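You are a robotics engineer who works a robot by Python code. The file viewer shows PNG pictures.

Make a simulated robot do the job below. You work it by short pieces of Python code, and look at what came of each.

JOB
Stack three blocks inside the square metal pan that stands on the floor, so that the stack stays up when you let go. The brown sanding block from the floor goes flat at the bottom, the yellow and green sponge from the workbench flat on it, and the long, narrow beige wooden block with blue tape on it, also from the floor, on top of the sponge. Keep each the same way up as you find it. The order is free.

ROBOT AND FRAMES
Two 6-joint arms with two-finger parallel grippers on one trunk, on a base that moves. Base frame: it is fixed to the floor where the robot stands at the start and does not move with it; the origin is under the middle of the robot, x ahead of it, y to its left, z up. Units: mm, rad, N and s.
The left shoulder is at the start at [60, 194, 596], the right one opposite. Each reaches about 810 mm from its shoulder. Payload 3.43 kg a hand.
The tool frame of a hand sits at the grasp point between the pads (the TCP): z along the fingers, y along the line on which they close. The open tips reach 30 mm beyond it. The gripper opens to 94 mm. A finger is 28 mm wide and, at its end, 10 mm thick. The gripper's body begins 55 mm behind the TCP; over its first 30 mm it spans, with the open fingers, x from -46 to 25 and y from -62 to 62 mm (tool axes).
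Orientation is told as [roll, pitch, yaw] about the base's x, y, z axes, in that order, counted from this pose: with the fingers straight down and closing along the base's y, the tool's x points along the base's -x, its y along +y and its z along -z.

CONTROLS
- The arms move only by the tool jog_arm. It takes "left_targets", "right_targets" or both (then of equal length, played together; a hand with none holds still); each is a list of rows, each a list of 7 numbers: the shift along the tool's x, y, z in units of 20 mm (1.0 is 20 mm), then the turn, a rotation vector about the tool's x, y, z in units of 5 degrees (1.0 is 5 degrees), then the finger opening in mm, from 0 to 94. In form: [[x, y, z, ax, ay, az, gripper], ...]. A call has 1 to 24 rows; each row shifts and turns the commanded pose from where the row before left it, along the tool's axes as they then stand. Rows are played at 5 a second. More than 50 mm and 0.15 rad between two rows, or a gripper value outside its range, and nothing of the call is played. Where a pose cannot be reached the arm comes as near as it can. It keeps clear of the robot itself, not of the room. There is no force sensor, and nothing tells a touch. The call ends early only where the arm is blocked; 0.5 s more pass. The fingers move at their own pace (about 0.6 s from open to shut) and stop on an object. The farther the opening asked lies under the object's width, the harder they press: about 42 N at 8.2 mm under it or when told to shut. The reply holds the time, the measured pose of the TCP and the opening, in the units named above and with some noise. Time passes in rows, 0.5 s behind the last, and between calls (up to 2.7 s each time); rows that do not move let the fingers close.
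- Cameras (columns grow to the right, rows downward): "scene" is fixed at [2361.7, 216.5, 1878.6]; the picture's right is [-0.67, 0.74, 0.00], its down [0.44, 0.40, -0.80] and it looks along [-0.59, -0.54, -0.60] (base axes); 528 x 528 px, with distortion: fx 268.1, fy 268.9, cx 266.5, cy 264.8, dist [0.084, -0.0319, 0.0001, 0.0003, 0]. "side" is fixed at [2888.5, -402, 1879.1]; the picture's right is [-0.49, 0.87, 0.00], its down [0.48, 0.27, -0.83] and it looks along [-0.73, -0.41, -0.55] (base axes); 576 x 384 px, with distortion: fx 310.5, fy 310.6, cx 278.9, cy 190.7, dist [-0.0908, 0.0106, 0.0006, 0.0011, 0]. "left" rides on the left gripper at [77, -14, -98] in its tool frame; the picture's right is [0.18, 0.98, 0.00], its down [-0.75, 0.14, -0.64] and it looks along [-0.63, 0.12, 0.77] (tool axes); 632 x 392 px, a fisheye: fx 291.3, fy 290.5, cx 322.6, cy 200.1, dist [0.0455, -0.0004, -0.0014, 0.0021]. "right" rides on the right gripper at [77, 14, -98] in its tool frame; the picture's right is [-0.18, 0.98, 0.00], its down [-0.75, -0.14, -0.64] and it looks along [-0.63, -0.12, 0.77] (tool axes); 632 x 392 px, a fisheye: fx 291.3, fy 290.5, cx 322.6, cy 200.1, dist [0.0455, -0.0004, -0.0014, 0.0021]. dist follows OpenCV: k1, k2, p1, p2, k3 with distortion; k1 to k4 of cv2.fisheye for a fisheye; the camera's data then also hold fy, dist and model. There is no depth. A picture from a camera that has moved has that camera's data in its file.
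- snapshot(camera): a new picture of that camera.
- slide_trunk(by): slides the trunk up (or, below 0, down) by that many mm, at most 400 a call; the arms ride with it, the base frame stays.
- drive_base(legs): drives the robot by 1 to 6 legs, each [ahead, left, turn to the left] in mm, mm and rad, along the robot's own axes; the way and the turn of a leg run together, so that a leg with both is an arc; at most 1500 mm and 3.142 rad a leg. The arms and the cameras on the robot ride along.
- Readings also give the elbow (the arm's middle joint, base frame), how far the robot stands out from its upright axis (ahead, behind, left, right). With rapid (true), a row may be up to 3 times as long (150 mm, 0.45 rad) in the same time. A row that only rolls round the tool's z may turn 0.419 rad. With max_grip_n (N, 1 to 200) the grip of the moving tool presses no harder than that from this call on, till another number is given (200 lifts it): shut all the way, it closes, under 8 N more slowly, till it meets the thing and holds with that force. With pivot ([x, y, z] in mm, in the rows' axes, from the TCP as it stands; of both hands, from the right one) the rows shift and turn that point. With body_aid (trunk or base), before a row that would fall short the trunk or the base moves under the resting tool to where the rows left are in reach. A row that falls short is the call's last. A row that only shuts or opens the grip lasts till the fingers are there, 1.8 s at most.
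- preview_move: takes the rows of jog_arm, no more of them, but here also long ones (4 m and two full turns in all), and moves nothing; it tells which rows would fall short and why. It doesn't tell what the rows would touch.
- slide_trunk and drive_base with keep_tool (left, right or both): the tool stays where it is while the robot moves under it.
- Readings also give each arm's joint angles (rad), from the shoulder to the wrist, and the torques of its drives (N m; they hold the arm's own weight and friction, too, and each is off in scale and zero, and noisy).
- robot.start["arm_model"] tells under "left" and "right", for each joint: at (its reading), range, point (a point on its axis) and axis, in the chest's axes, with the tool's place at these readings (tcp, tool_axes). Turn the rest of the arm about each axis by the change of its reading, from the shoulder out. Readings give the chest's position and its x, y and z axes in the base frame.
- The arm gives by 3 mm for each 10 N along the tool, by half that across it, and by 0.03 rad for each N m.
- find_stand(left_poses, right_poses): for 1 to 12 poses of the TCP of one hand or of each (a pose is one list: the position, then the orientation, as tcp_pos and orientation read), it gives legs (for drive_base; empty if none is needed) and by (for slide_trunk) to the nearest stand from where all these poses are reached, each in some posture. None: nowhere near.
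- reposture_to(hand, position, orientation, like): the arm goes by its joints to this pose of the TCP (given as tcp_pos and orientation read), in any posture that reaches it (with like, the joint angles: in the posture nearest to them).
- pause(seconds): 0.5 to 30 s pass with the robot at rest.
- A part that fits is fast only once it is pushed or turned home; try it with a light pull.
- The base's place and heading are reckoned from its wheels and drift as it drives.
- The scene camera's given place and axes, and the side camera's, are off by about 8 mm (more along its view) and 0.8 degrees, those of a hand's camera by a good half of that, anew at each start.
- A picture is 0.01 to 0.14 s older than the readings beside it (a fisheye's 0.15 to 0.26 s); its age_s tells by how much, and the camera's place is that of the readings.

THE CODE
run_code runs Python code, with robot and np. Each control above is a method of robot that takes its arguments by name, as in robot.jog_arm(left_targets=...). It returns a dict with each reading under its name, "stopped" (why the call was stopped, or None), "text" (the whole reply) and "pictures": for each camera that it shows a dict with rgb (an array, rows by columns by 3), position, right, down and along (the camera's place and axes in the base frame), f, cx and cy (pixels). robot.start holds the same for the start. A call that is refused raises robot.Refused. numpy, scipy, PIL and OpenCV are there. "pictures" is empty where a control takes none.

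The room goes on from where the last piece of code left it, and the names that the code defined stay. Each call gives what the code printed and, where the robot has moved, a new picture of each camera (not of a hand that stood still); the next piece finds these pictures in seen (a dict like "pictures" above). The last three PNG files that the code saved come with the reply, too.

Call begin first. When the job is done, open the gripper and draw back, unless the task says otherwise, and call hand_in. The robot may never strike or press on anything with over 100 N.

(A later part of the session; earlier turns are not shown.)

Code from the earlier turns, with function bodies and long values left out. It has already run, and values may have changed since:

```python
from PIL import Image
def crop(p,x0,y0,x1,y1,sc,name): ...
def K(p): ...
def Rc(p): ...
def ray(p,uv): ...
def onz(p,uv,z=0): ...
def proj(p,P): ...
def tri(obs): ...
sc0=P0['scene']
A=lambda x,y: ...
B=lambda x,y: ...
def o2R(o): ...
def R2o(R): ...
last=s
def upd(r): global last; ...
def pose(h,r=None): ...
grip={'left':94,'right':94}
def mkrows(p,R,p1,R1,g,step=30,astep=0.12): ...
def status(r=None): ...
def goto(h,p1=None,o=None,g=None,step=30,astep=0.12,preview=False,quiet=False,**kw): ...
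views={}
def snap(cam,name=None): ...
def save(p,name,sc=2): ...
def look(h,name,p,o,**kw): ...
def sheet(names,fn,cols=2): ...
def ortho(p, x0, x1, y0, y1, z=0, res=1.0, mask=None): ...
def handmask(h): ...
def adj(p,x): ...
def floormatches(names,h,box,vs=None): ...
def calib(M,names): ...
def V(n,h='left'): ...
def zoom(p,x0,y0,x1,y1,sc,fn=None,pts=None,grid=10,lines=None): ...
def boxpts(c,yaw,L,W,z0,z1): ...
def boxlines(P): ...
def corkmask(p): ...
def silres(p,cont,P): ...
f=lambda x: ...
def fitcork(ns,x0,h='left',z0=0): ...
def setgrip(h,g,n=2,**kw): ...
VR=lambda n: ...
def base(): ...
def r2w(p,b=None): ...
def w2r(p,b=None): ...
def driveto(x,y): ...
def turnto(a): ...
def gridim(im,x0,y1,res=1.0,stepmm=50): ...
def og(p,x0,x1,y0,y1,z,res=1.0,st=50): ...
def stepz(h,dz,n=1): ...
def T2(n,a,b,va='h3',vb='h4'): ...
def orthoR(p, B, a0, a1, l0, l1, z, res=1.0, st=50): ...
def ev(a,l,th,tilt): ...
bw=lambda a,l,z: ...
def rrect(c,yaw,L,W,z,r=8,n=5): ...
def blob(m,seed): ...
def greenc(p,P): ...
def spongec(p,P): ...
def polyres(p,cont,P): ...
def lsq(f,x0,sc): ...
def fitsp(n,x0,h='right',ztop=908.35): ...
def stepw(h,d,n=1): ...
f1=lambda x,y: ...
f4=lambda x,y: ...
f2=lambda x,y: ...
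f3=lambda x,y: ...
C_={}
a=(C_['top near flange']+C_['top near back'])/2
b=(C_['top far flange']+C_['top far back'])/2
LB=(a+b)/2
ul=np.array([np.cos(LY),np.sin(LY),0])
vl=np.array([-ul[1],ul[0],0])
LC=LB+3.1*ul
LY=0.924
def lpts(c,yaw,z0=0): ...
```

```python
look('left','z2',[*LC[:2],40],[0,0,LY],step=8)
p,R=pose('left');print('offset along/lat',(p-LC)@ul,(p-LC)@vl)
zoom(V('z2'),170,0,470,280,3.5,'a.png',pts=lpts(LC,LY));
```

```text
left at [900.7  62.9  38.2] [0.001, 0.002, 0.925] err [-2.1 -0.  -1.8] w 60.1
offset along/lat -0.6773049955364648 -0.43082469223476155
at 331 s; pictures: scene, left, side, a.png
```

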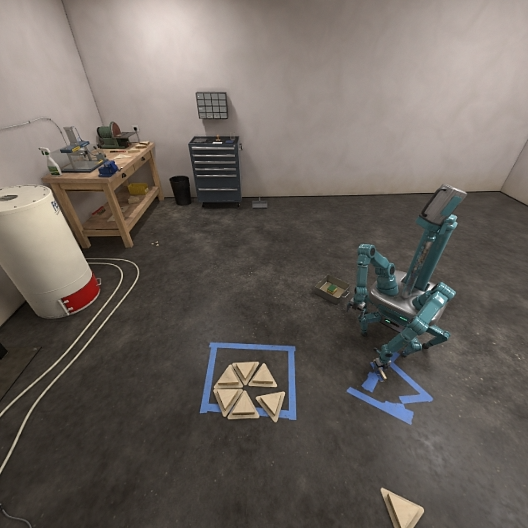

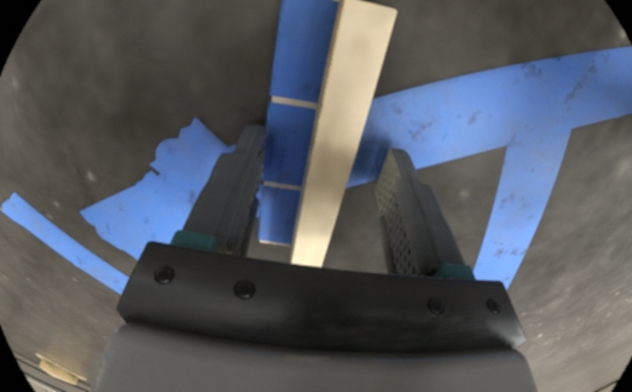

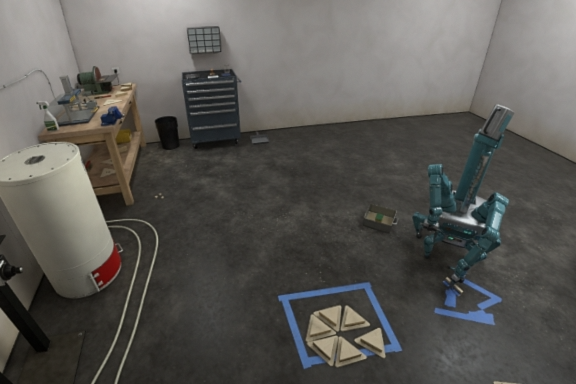

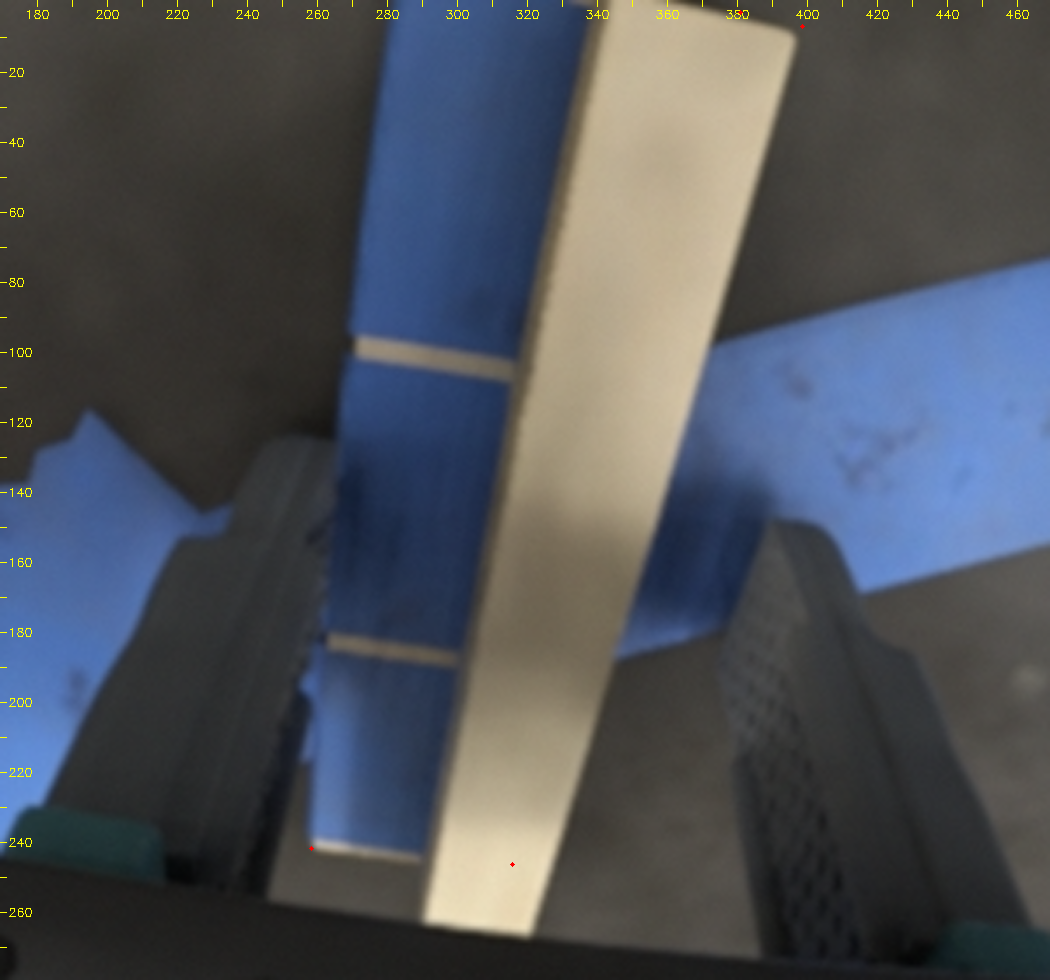

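```python
stepw('left',[0,0,1.5])
setgrip('left',0,4,max_grip_n=20)
upd(robot.pause(seconds=0.5));gl=pose('left');glo=last['left_orientation'];snap('left','a1');print(gl[0],glo,last['left_gripper_width'])
look('left','a2',gl[0]+[0,0,25],None,step=6)
snap('right','a3')
Image.fromarray(np.hstack([zoom(V(n),220,0,440,280,2.5) for n in('a1','a2')])).save('a.png')
```

```text
[902.7, 62.1, 38.3] [0.0, 0.002, 0.925] [-5.73, -13.86, -0.41, -1.87, 0.0, -0.04, 0.03] 60.1
width 17.3 [903.7, 61.8, 40.5] [0.0, 0.002, 0.925]
[903.7  61.8  40.5] [0.0, 0.002, 0.925] 17.3
left at [902.2  62.   64.8] [0.0, 0.002, 0.925] err [-1.5  0.2 -0.7] w 17.3
at 337 s; pictures: scene, left, side, a.png
```

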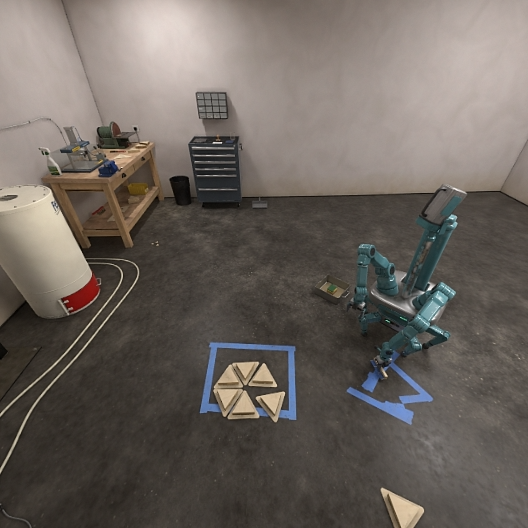

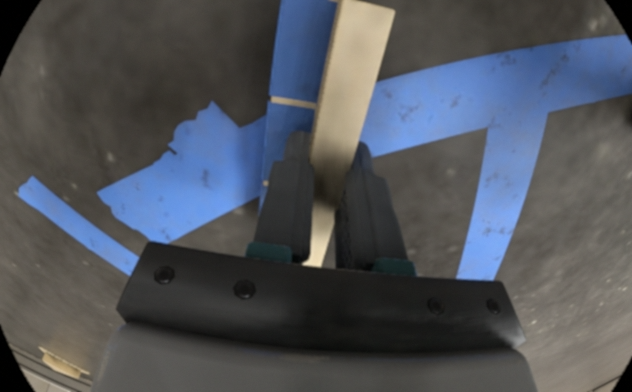

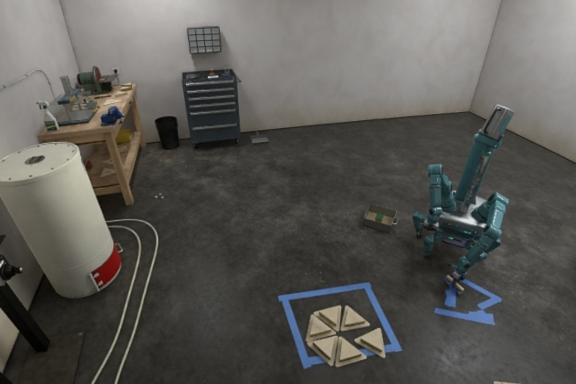

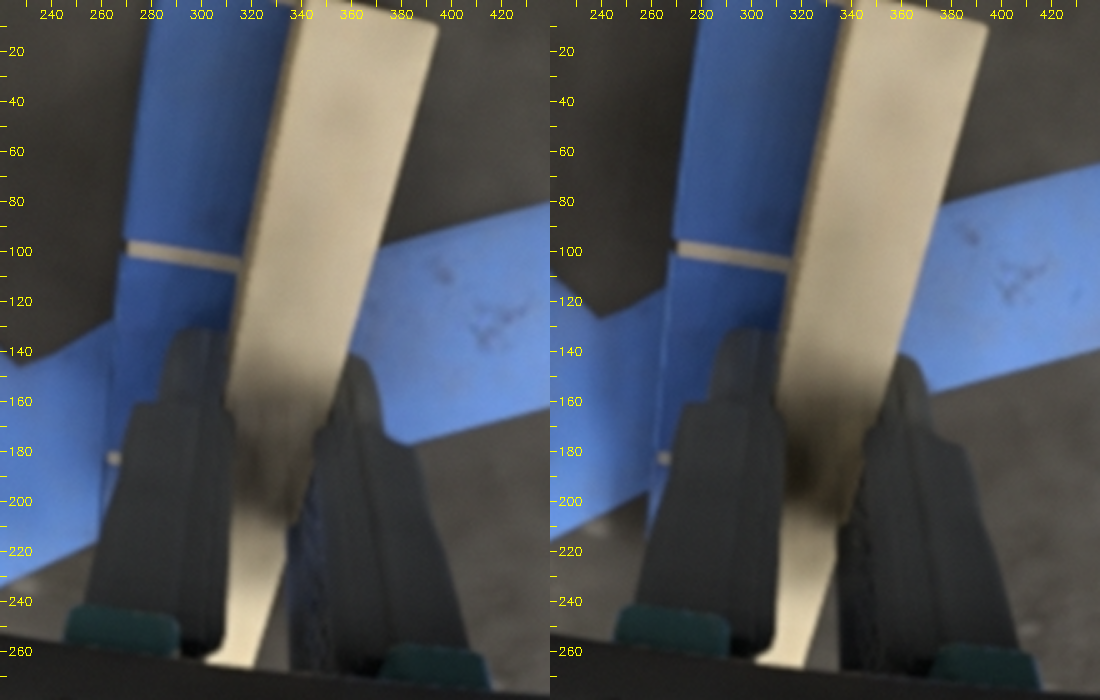

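```python
goto('left',[890,70,200],None,step=20)
goto('left',r2w([410,130,310]),[0,0,base()[2]],step=20,astep=0.08)
driveto(-180,0);driveto(-180,-715)
upd(robot.pause(seconds=0.5));snap('left','b1');snap('right','b2');status()
Image.fromarray(np.hstack([og(p,150,650,-920,-420,100,1.0) for p in [V('b1'),VR('b2')]])).save('a.png')
```

```text
left at [886.4  68.9 201.2] [0.0, 0.002, 0.925] err [-3.6 -1.1  1.2] w 17.3
left at [855.5 116.6 310.9] [0.001, 0.001, 0.013] err [2.9 1.6 0.9] w 17.3
base [-164.8, 9.7, -0.008]
base [-182.4, -685.7, -0.008]
left [230.9, -558.6, 310.3] [-0.004, 0.0, 0.0] w 17.3 q [-0.091, 0.892, 0.0, 2.077, -1.056, 0.4, 1.121]
right [215.8, -910.4, 378.4] [-0.001, 0.001, 0.0] w 93.9 q [0.089, 0.585, 0.0, 2.189, -0.834, 0.478, 0.677]
base [-184.7, -690.8, 0.002] chest [-182.1, -685.8, 597.1] trunk [-26.0, 564.0] out [461.0, 321.0, 355.0, 360.0] t 359.4
at 359 s; pictures: scene, right, left, side, a.png
```

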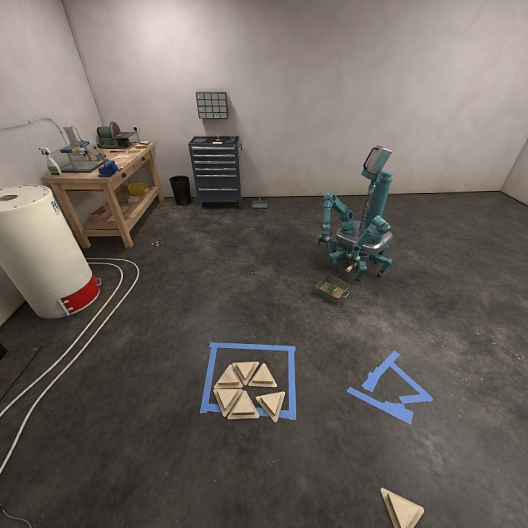

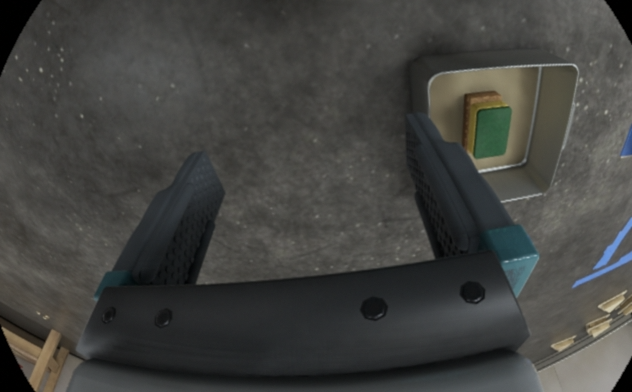

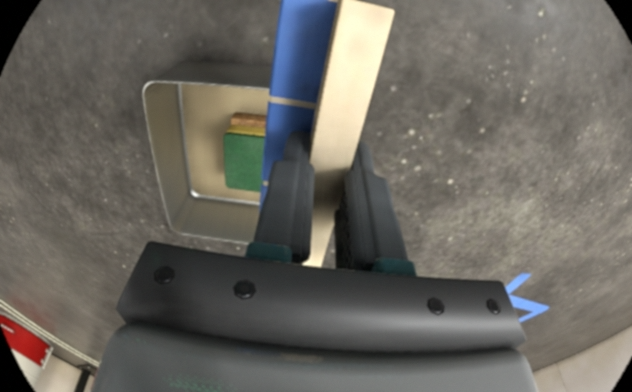

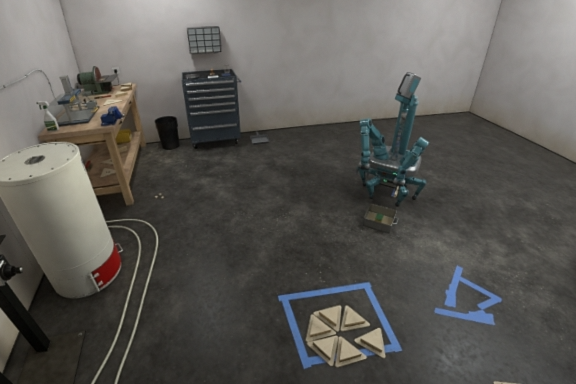

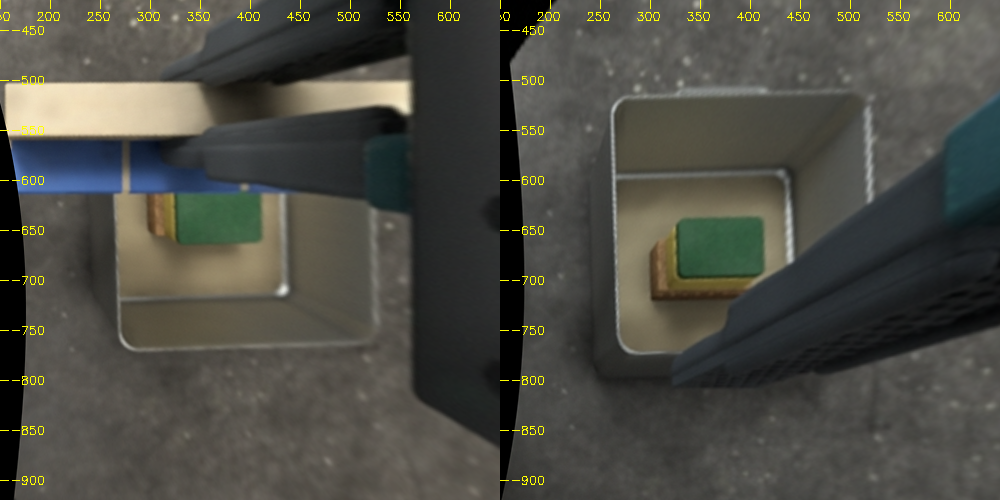

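```python
driveto(-60,-705);upd(robot.pause(seconds=1.5))
look('right','b3',[395,-850,310],[0,0,1.45])
look('left','b4',[365,-555,210],[0,0,0.02])
look('left','b5',[365,-710,210],[0,0,0.02])
Image.fromarray(np.hstack([og(p,310,480,-730,-560,62,0.4) for p in [VR('b3'),V('b4'),V('b5')]])).save('a.png')
sheet(['b3','b4','b5'],'b.png');status()
```

```text
base [-57.1, -699.8, 0.002]
right at [ 393.8 -848.7  311.2] [0.002, -0.003, 1.446] err [-1.2  1.3  1.2] w 93.9
left at [ 361.7 -554.4  211.2] [0.001, 0.0, 0.023] err [-3.3  0.6  1.2] w 17.3
left at [ 365.3 -709.1  209.7] [0.003, -0.001, 0.014] err [ 0.3  0.9 -0.3] w 17.3
left [365.3, -708.8, 209.7] [0.003, -0.001, 0.014] w 17.3 q [-0.339, 1.347, 0.0, 1.686, -0.991, 0.4, 1.325]
right [393.7, -848.9, 311.2] [0.002, -0.003, 1.444] w 93.9 q [-0.042, 0.918, 0.0, 1.922, -0.853, 0.466, -0.6]
base [-57.0, -699.7, 0.002] chest [-57.1, -702.6, 596.7] trunk [-26.0, 564.0] out [514.0, 310.0, 355.0, 356.0] t 371.5
at 372 s; pictures: scene, right, left, side, a.png, b.png
```

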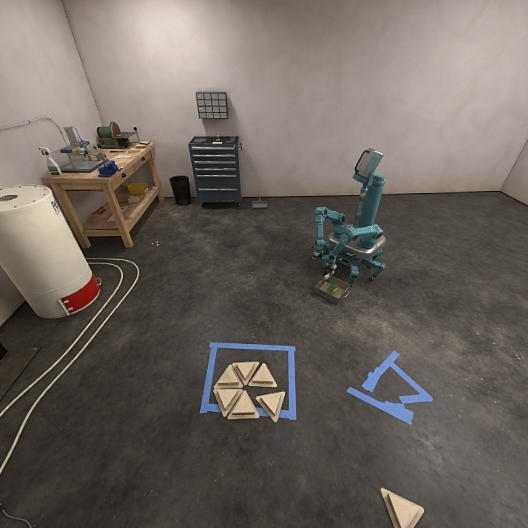

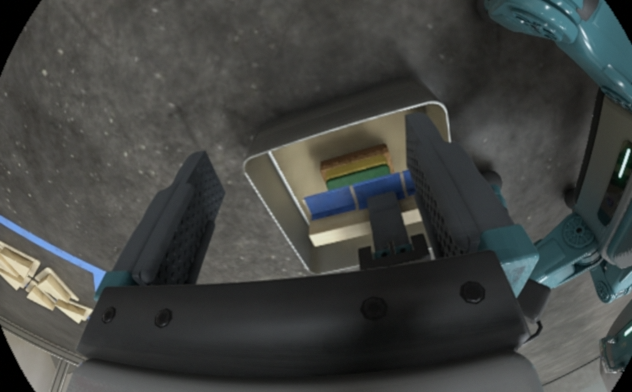

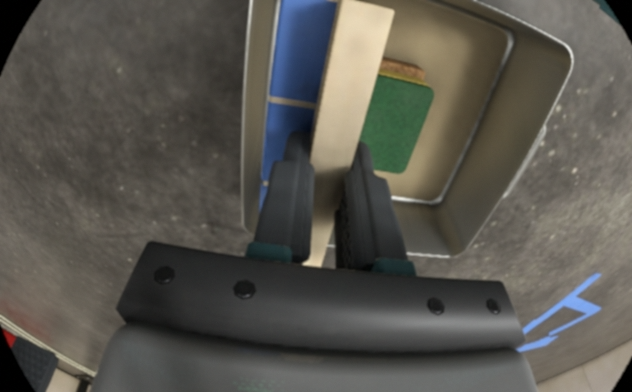

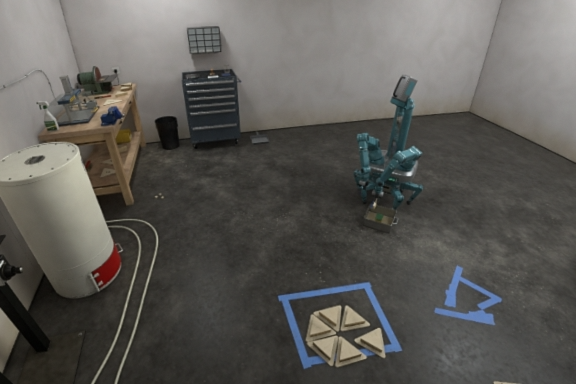

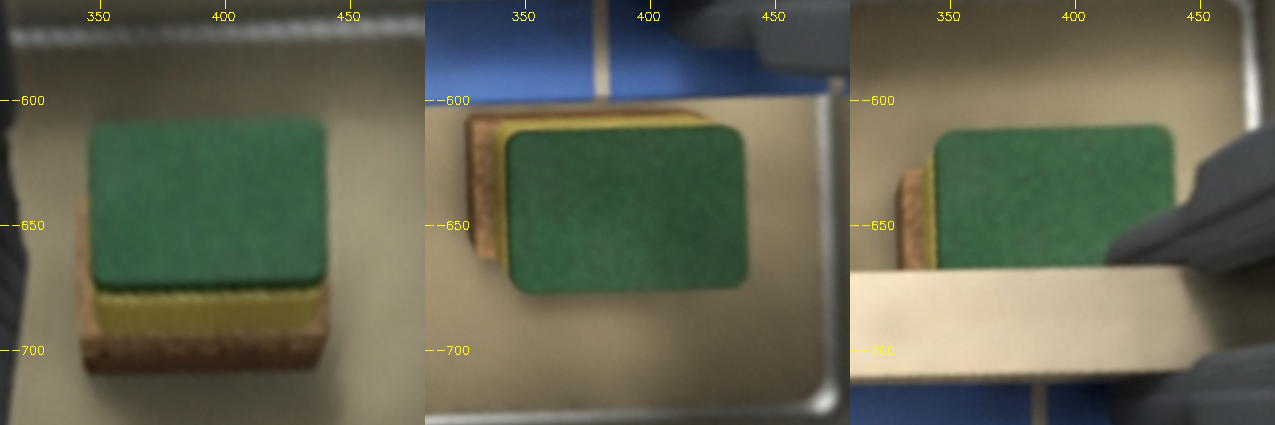

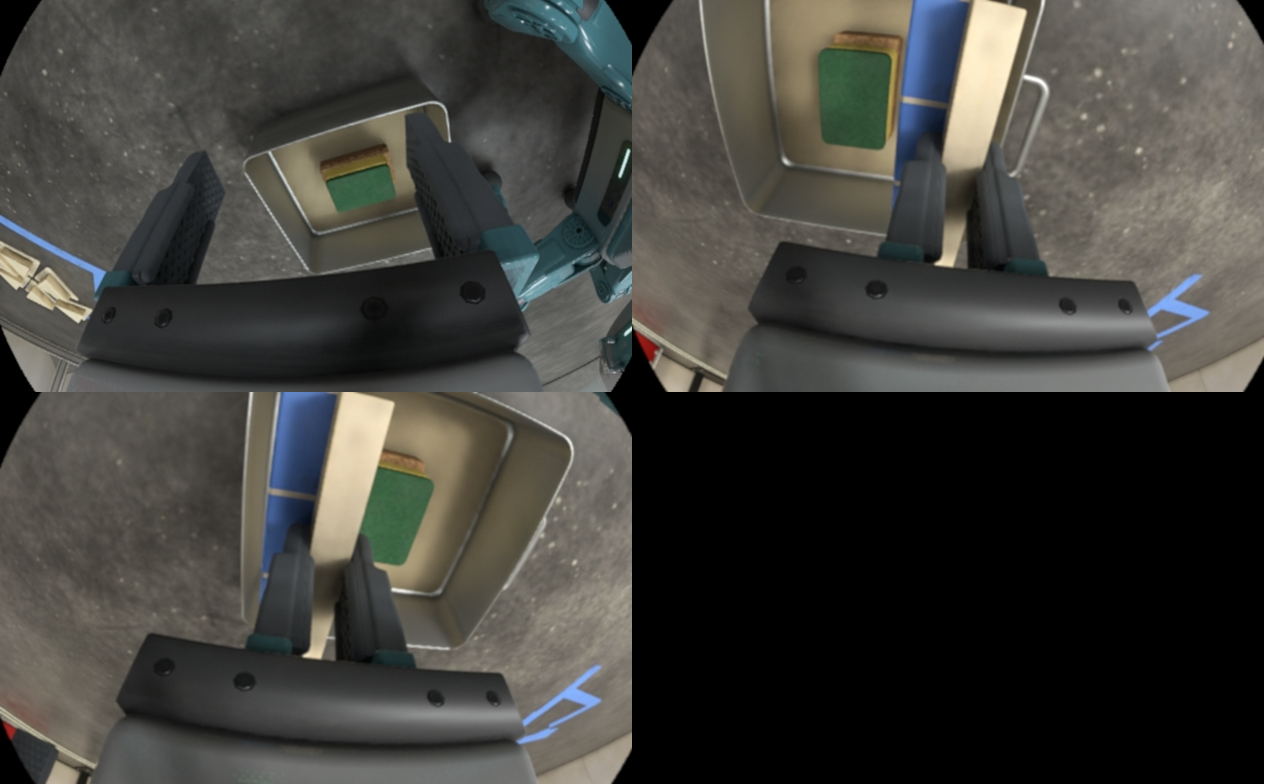

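```python
TL_=np.array([391.5,-638.5,102.5]);OL=[0,0.002,0.03]
goto('left',TL_+[0,0,80],OL,step=20)
look('left','m1',TL_+[0,0,16],OL,step=12)
snap('right','m2');print(last['left_joint torques'])
Image.fromarray(np.hstack([zoom(V('m1'),200,0,470,270,2.5),zoom(VR('m2'),290,120,425,255,5)])).save('a.png')
```

```text
left at [ 391.4 -639.1  180.2] [-0.002, 0.002, 0.03] err [-0.1 -0.6 -2.3] w 17.3
left at [ 393.2 -640.7  117.6] [-0.003, 0.002, 0.034] err [ 1.7 -2.2 -0.9] w 17.3
[-5.81, -15.06, -0.36, -1.49, 0.02, -0.02, 0.0]
at 375 s; pictures: scene, left, side, a.png
```

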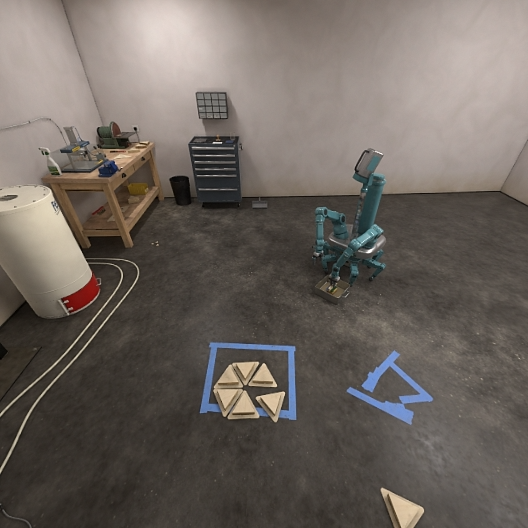

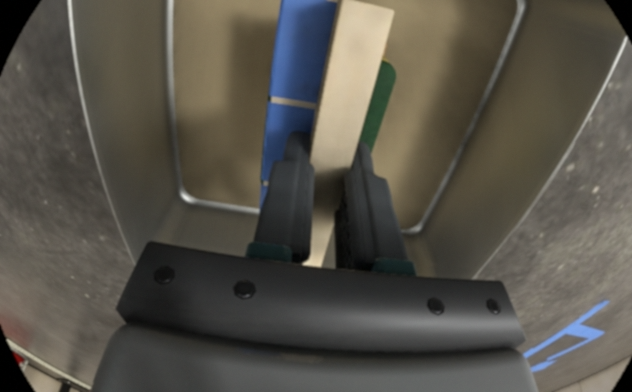

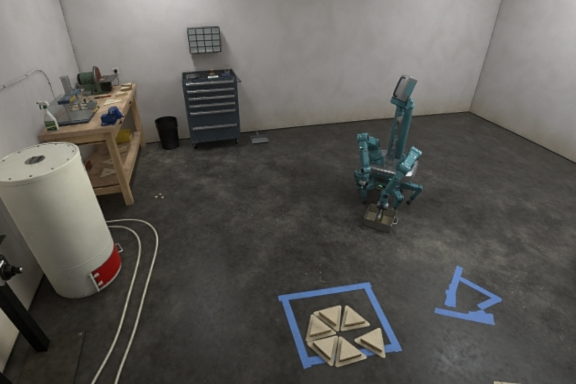

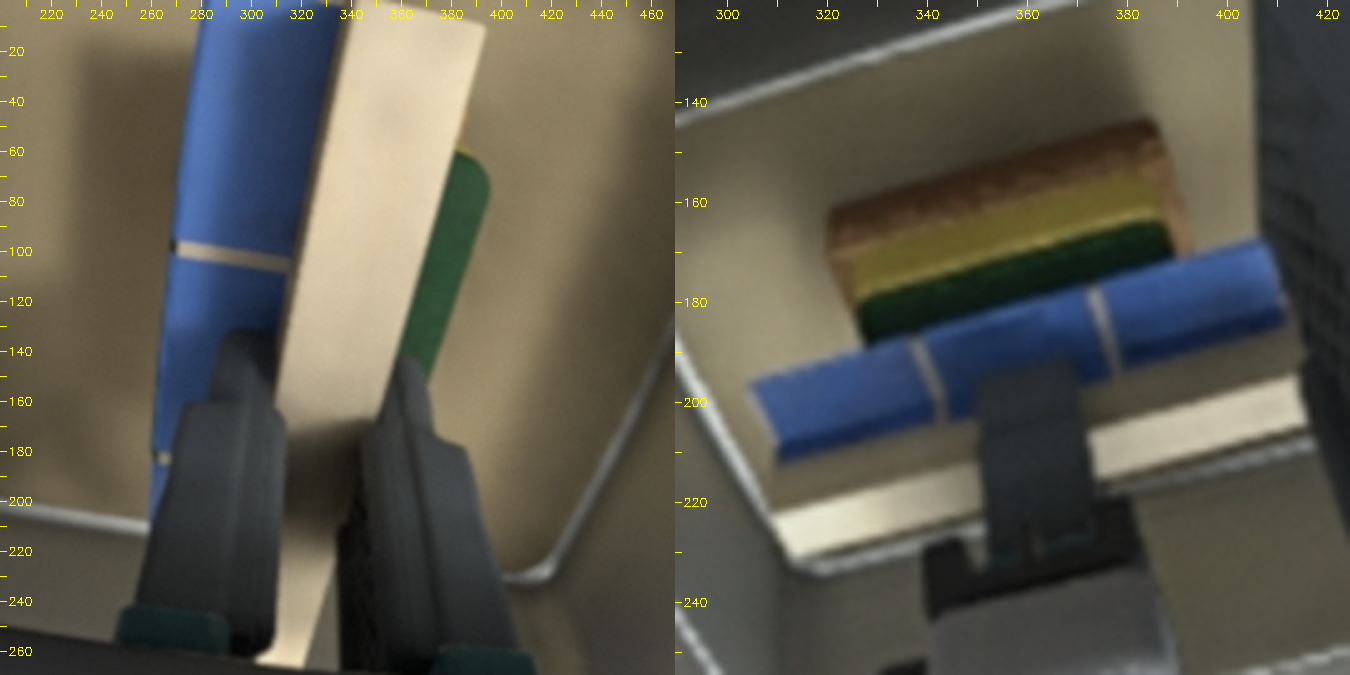

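```python
stepw('left',[-1.2,2.2,-10],3)
ims=[]
for i in range(4):
    stepw('left',[0,0,-1.7]);snap('right','n%d'%i);ims.append(zoom(views['n%d'%i],295,135,415,235,5))
    if pose('left')[0][2]<101.5: break
while len(ims)<4: ims.append(ims[-1]*0)
Image.fromarray(np.vstack([np.hstack(ims[:2]),np.hstack(ims[2:])])).save('a.png')
```

```text
[391.8, -638.0, 109.3] [-0.003, 0.002, 0.034] [-6.18, -14.25, -0.36, -1.87, -0.03, 0.04, 0.07] 17.3
[390.7, -637.9, 107.8] [-0.001, 0.002, 0.034] [-5.56, -14.04, -0.31, -1.79, 0.07, 0.0, -0.02] 17.3
[393.0, -638.5, 106.1] [-0.001, 0.002, 0.034] [-5.42, -14.23, -0.29, -1.82, -0.09, -0.07, 0.08] 17.3
[392.6, -637.7, 104.5] [-0.003, 0.003, 0.032] [-4.91, -12.85, -0.32, -1.65, 0.04, -0.12, -0.01] 17.3
[392.9, -637.8, 104.1] [-0.003, 0.003, 0.032] [-4.69, -12.5, -0.41, -1.66, 0.02, 0.02, 0.0] 17.3
at 378 s; pictures: scene, left, side, a.png
```

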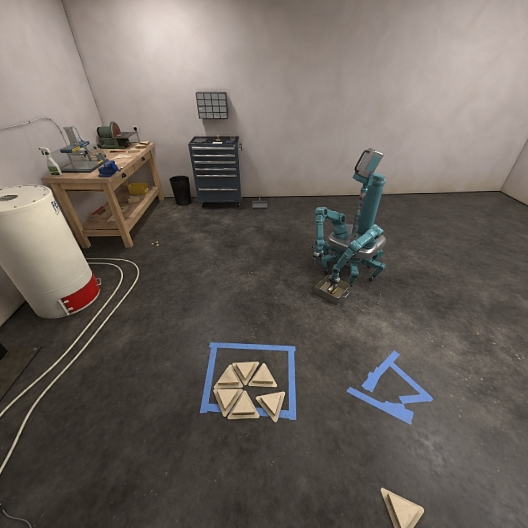

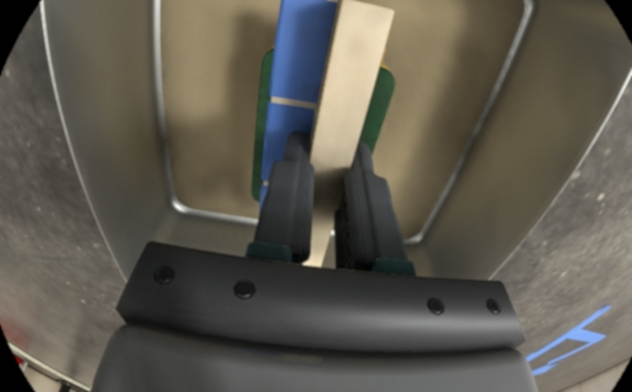

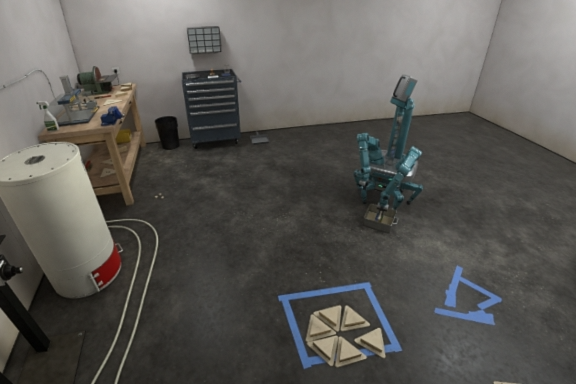

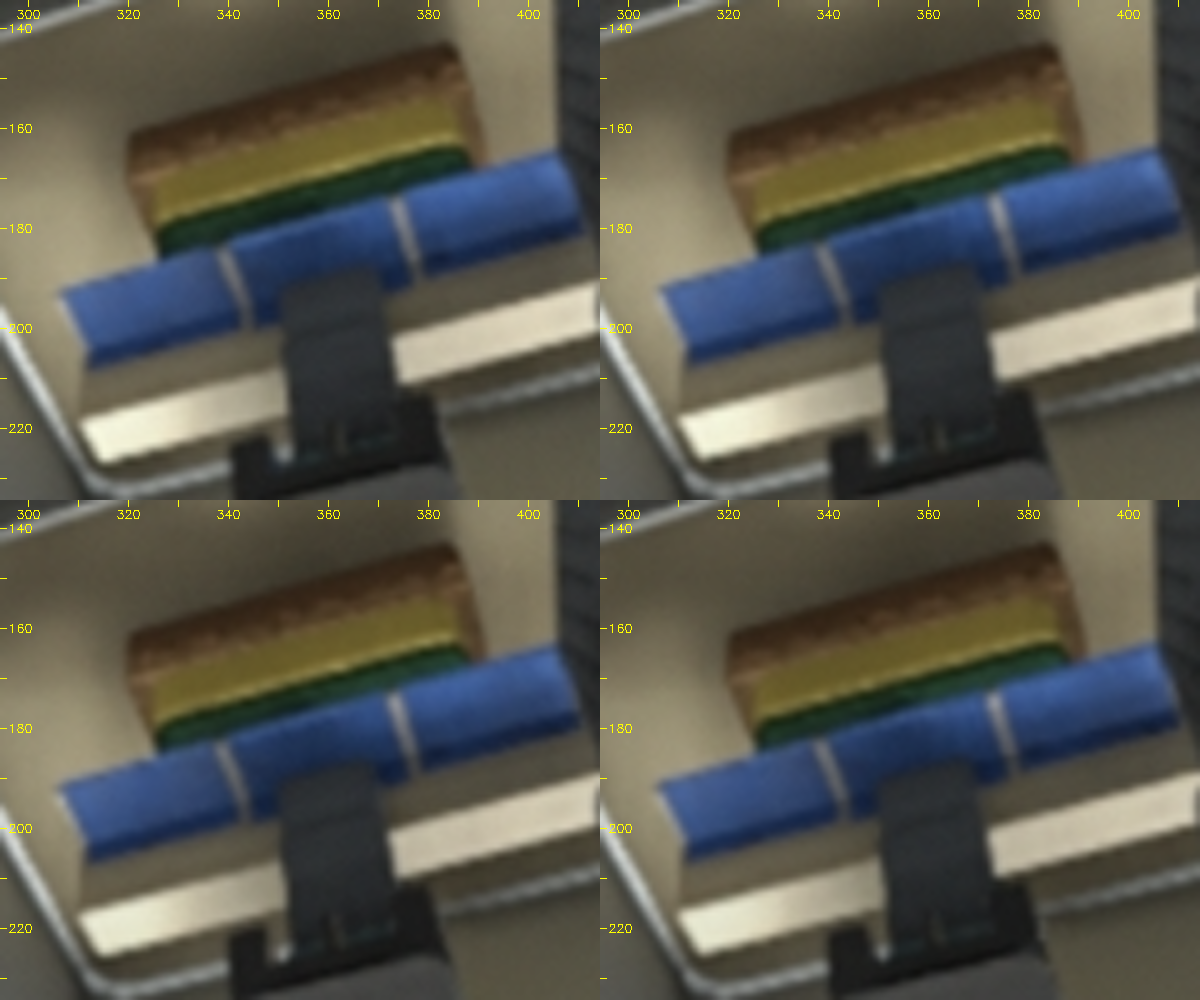

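```python
grip['left']=56
upd(robot.jog_arm(left_targets=[[0,0,0,0,0,0,g] for g in (21,25,30,38,47,56,56)]));print(last['left_gripper_width'],last['left_tcp_pos'])
upd(robot.pause(seconds=1));snap('left','o1');snap('right','o2')
Image.fromarray(np.hstack([zoom(V('o1'),200,0,470,270,2.5),zoom(VR('o2'),290,120,425,255,5)])).save('a.png')
```

```text
56.2 [392.6, -637.5, 102.6]
at 380 s; pictures: scene, left, side, a.png
```

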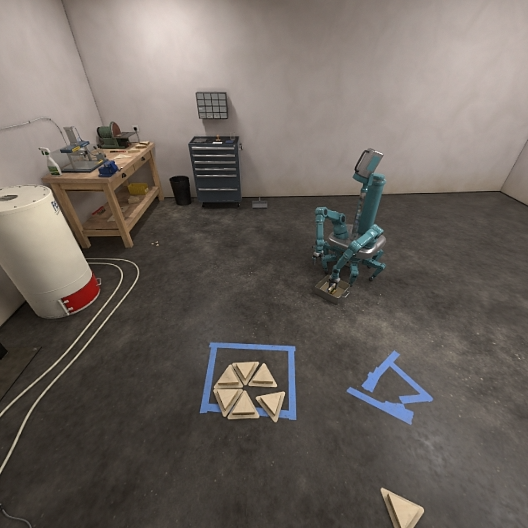

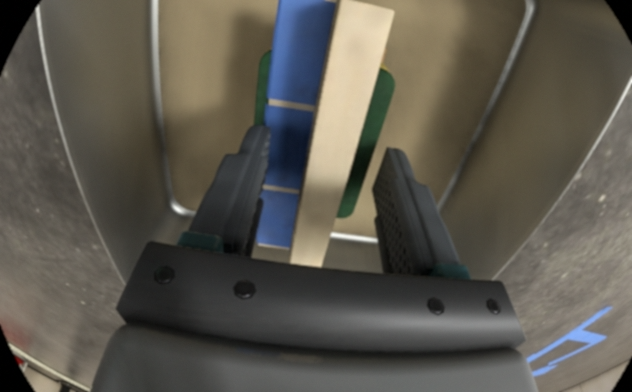

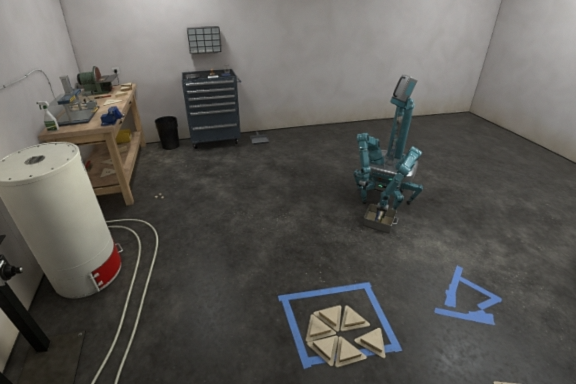

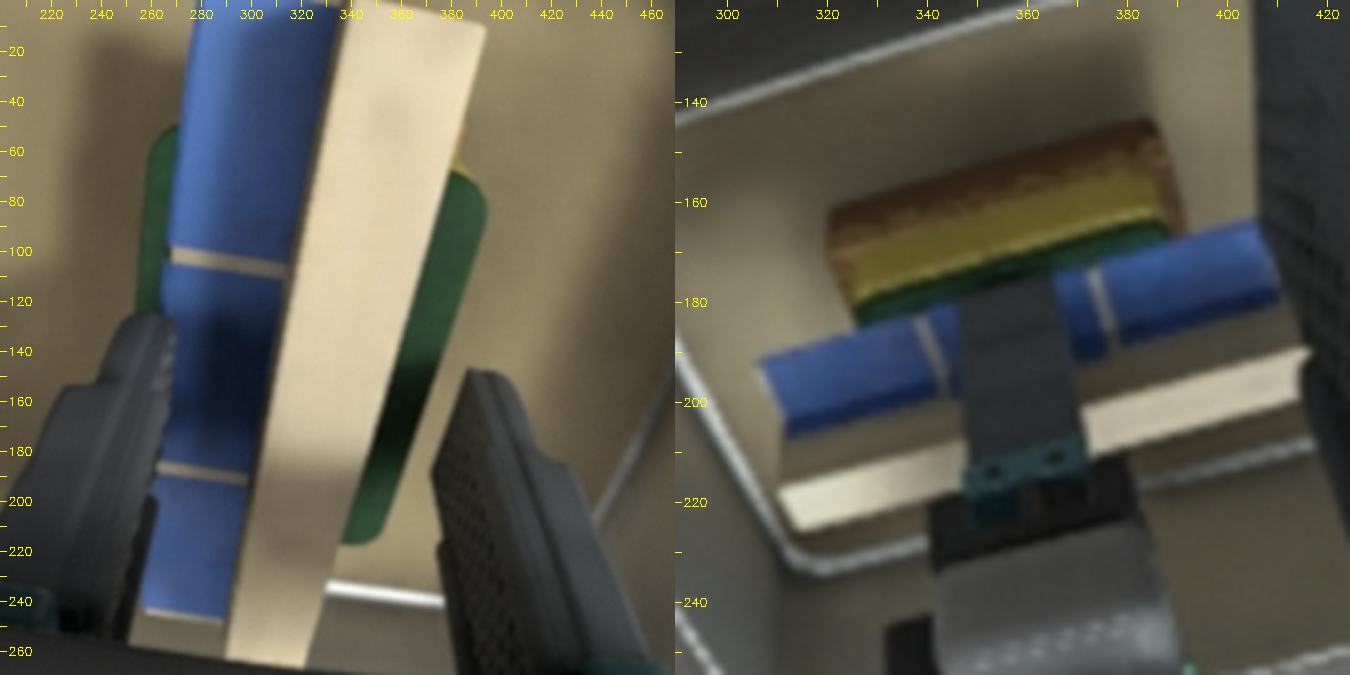

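```python
p,_=pose('left')
goto('left',p+[0,0,65],None,step=10)
look('left','f3',[370,-640,250],[0,0,0.03],g=94)
look('left','f4',[395,-470,250],[0,0,-1.45])
snap('right','f5')
upd(robot.pause(seconds=15))
snap('left','f6');snap('right','f7')
Image.fromarray(np.vstack([np.hstack([zoom(V('f3'),230,0,410,180,3),zoom(V('f6'),200,100,380,280,3)]),np.hstack([zoom(VR('f5'),270,100,450,280,3),zoom(VR('f7'),270,100,450,280,3)])])[::-1,::-1]).save('a.png')
Image.fromarray(np.hstack([og(V('f3'),250,540,-790,-500,z,0.6) for z in (63,96)])).save('b.png')
```

```text
left at [ 391.6 -636.3  169.8] [-0.003, 0.005, 0.032] err [-1.   1.2  2.2] w 56.2
left at [ 371.  -637.9  248.3] [0.003, -0.003, 0.034] err [ 1.   2.1 -1.7] w 94.1
left at [ 395.9 -471.6  251.2] [0.008, -0.003, -1.455] err [ 0.9 -1.6  1.2] w 94.1
at 403 s; pictures: scene, left, side, a.png, b.png
```

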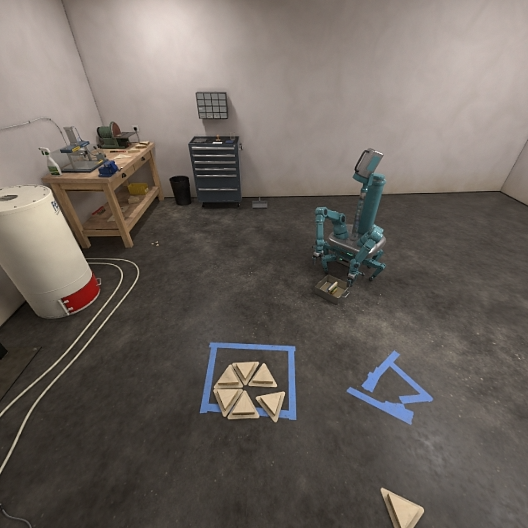

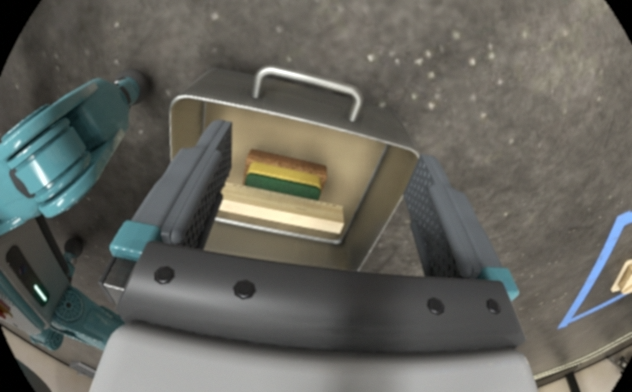

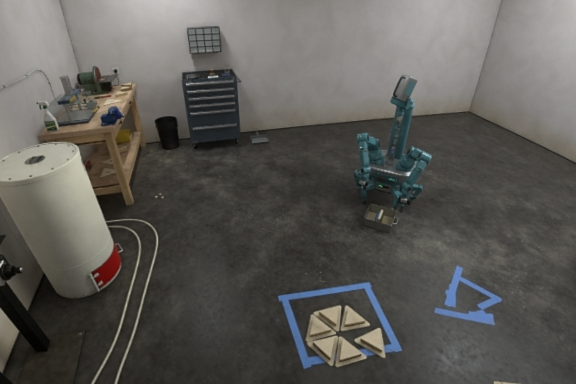

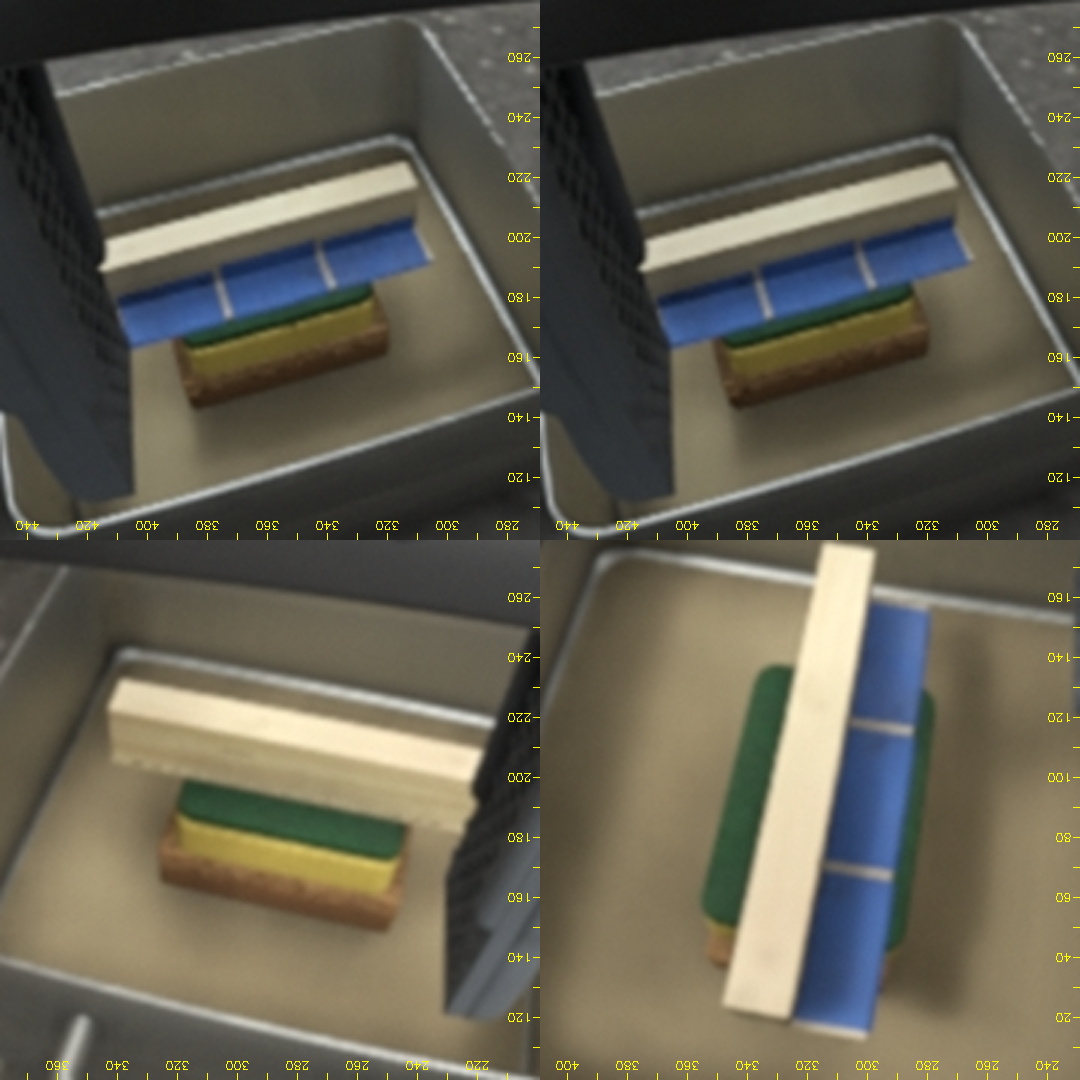

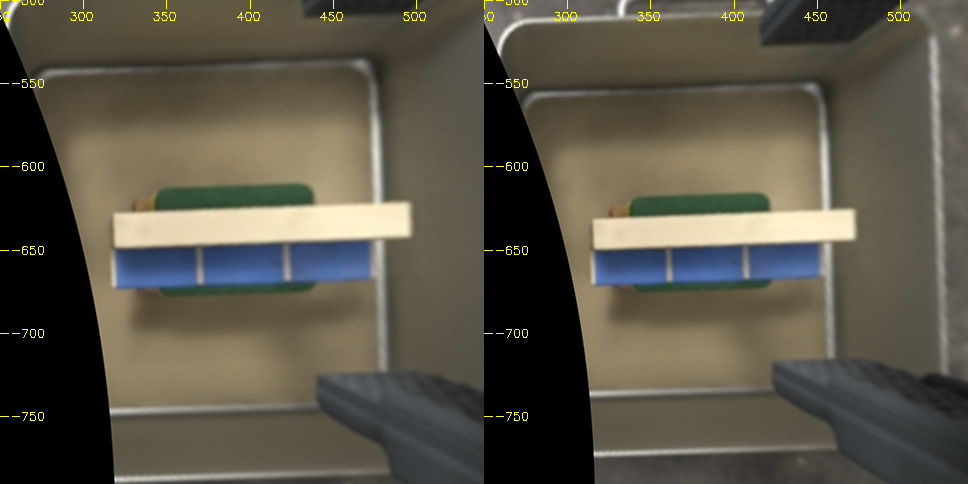

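```python
goto('left',r2w([400,200,400]),[0,0,0])
goto('right',r2w([400,-200,400]),[0,0,0])
driveto(-220,-700);upd(robot.pause(seconds=3));status()
e1=snap('scene');e2=snap('side');snap('left','end')
def pair(a,b,box,sc): return np.hstack([zoom(q,*box,sc,grid=1000) for q in(a,b)])
Image.fromarray(pair(sc0,e1,(30,110,180,260),4)).save('a.png')
Image.fromarray(pair(sc0,e1,(190,260,450,440),2.4)).save('b.png')
zoom(V('end'),120,30,300,210,4,'c.png');
```

```text
left at [ 341.7 -500.   402. ] [0.002, 0.0, 0.007] err [-0.9 -1.1  2. ] w 94.1
right at [ 345.  -900.2  401.1] [-0.002, -0.004, 0.004] err [ 1.6 -1.3  1.1] w 93.9
base [-218.5, -704.2, -0.009]
left [185.3, -499.5, 399.3] [0.002, 0.001, -0.004] w 94.1 q [0.012, 0.545, 0.0, 2.187, -0.747, 0.532, 0.663]
right [185.0, -901.2, 400.1] [-0.002, -0.004, 0.002] w 93.9 q [0.0, 0.552, 0.0, 2.183, -0.754, 0.529, 0.674]
base [-218.5, -704.2, -0.009] chest [-213.9, -701.4, 596.5] trunk [-26.0, 564.0] out [456.0, 308.0, 356.0, 356.0] t 414.7
at 415 s; pictures: scene, right, left, side, a.png, b.png, c.png
```

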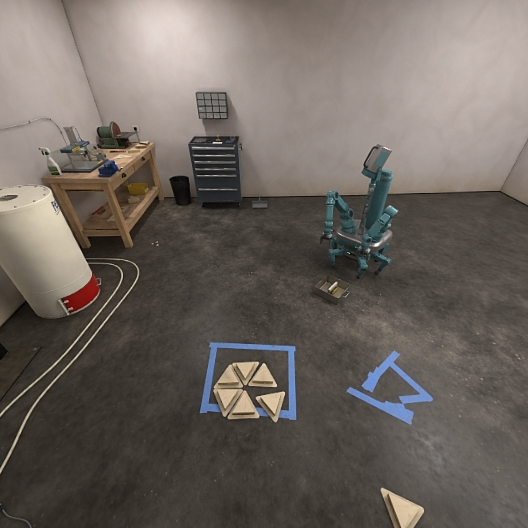

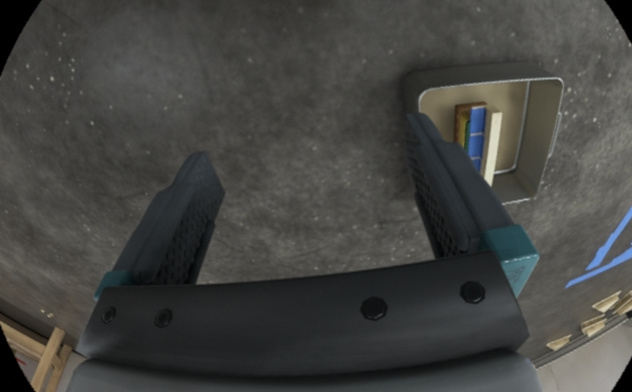

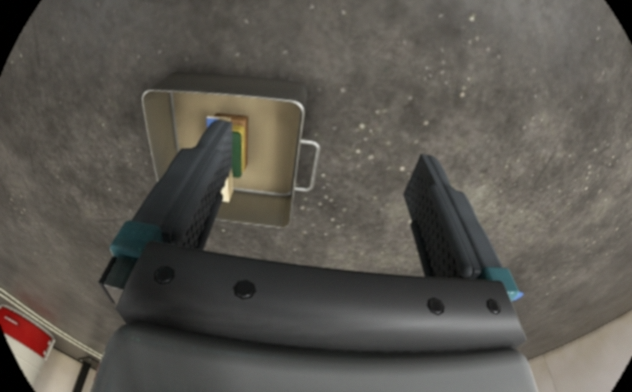

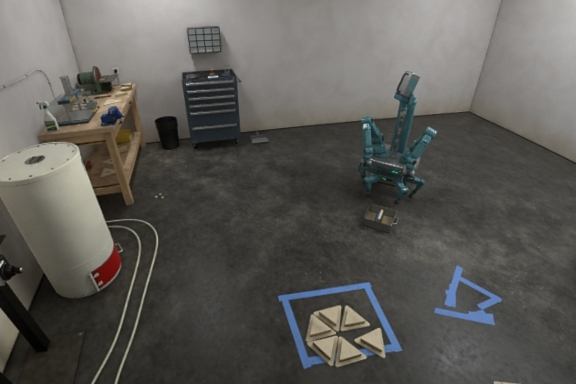

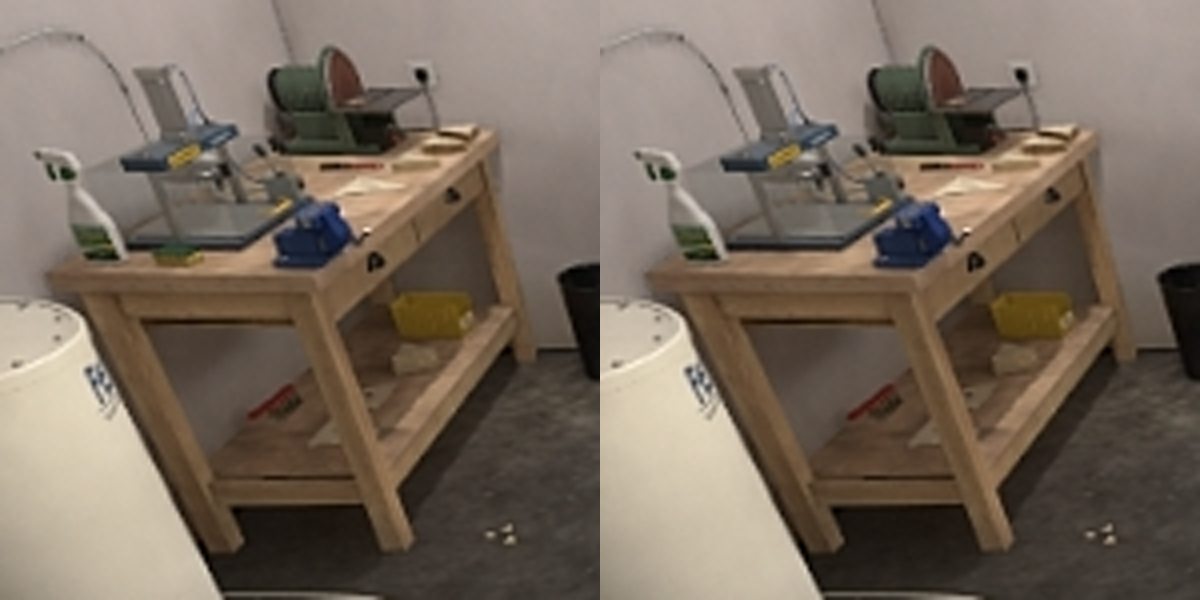

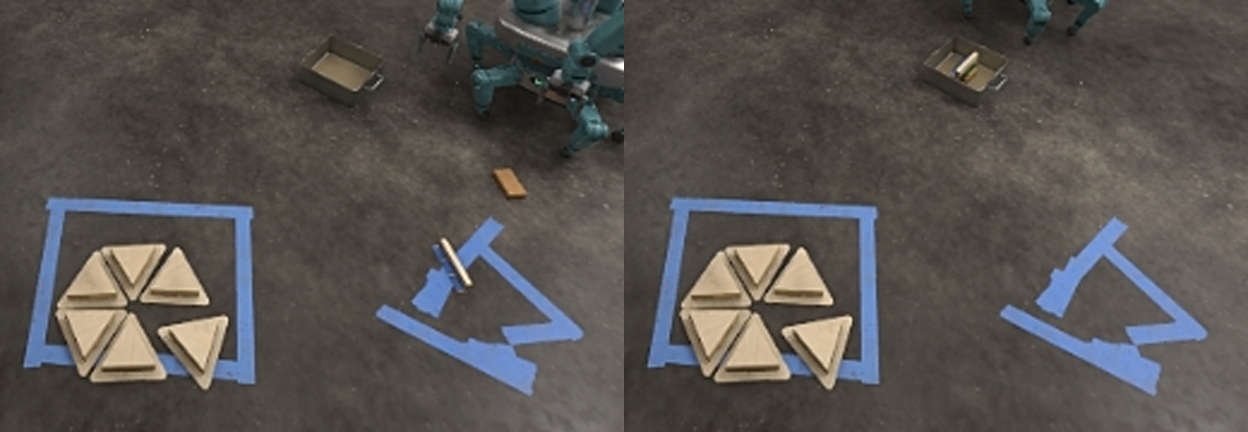

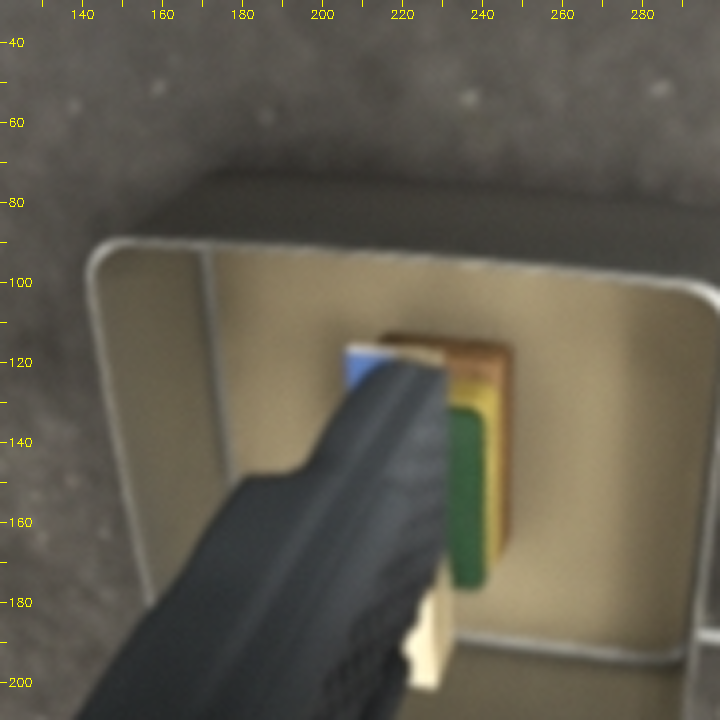

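Request:
hand_in()

```text
Handed in.
```

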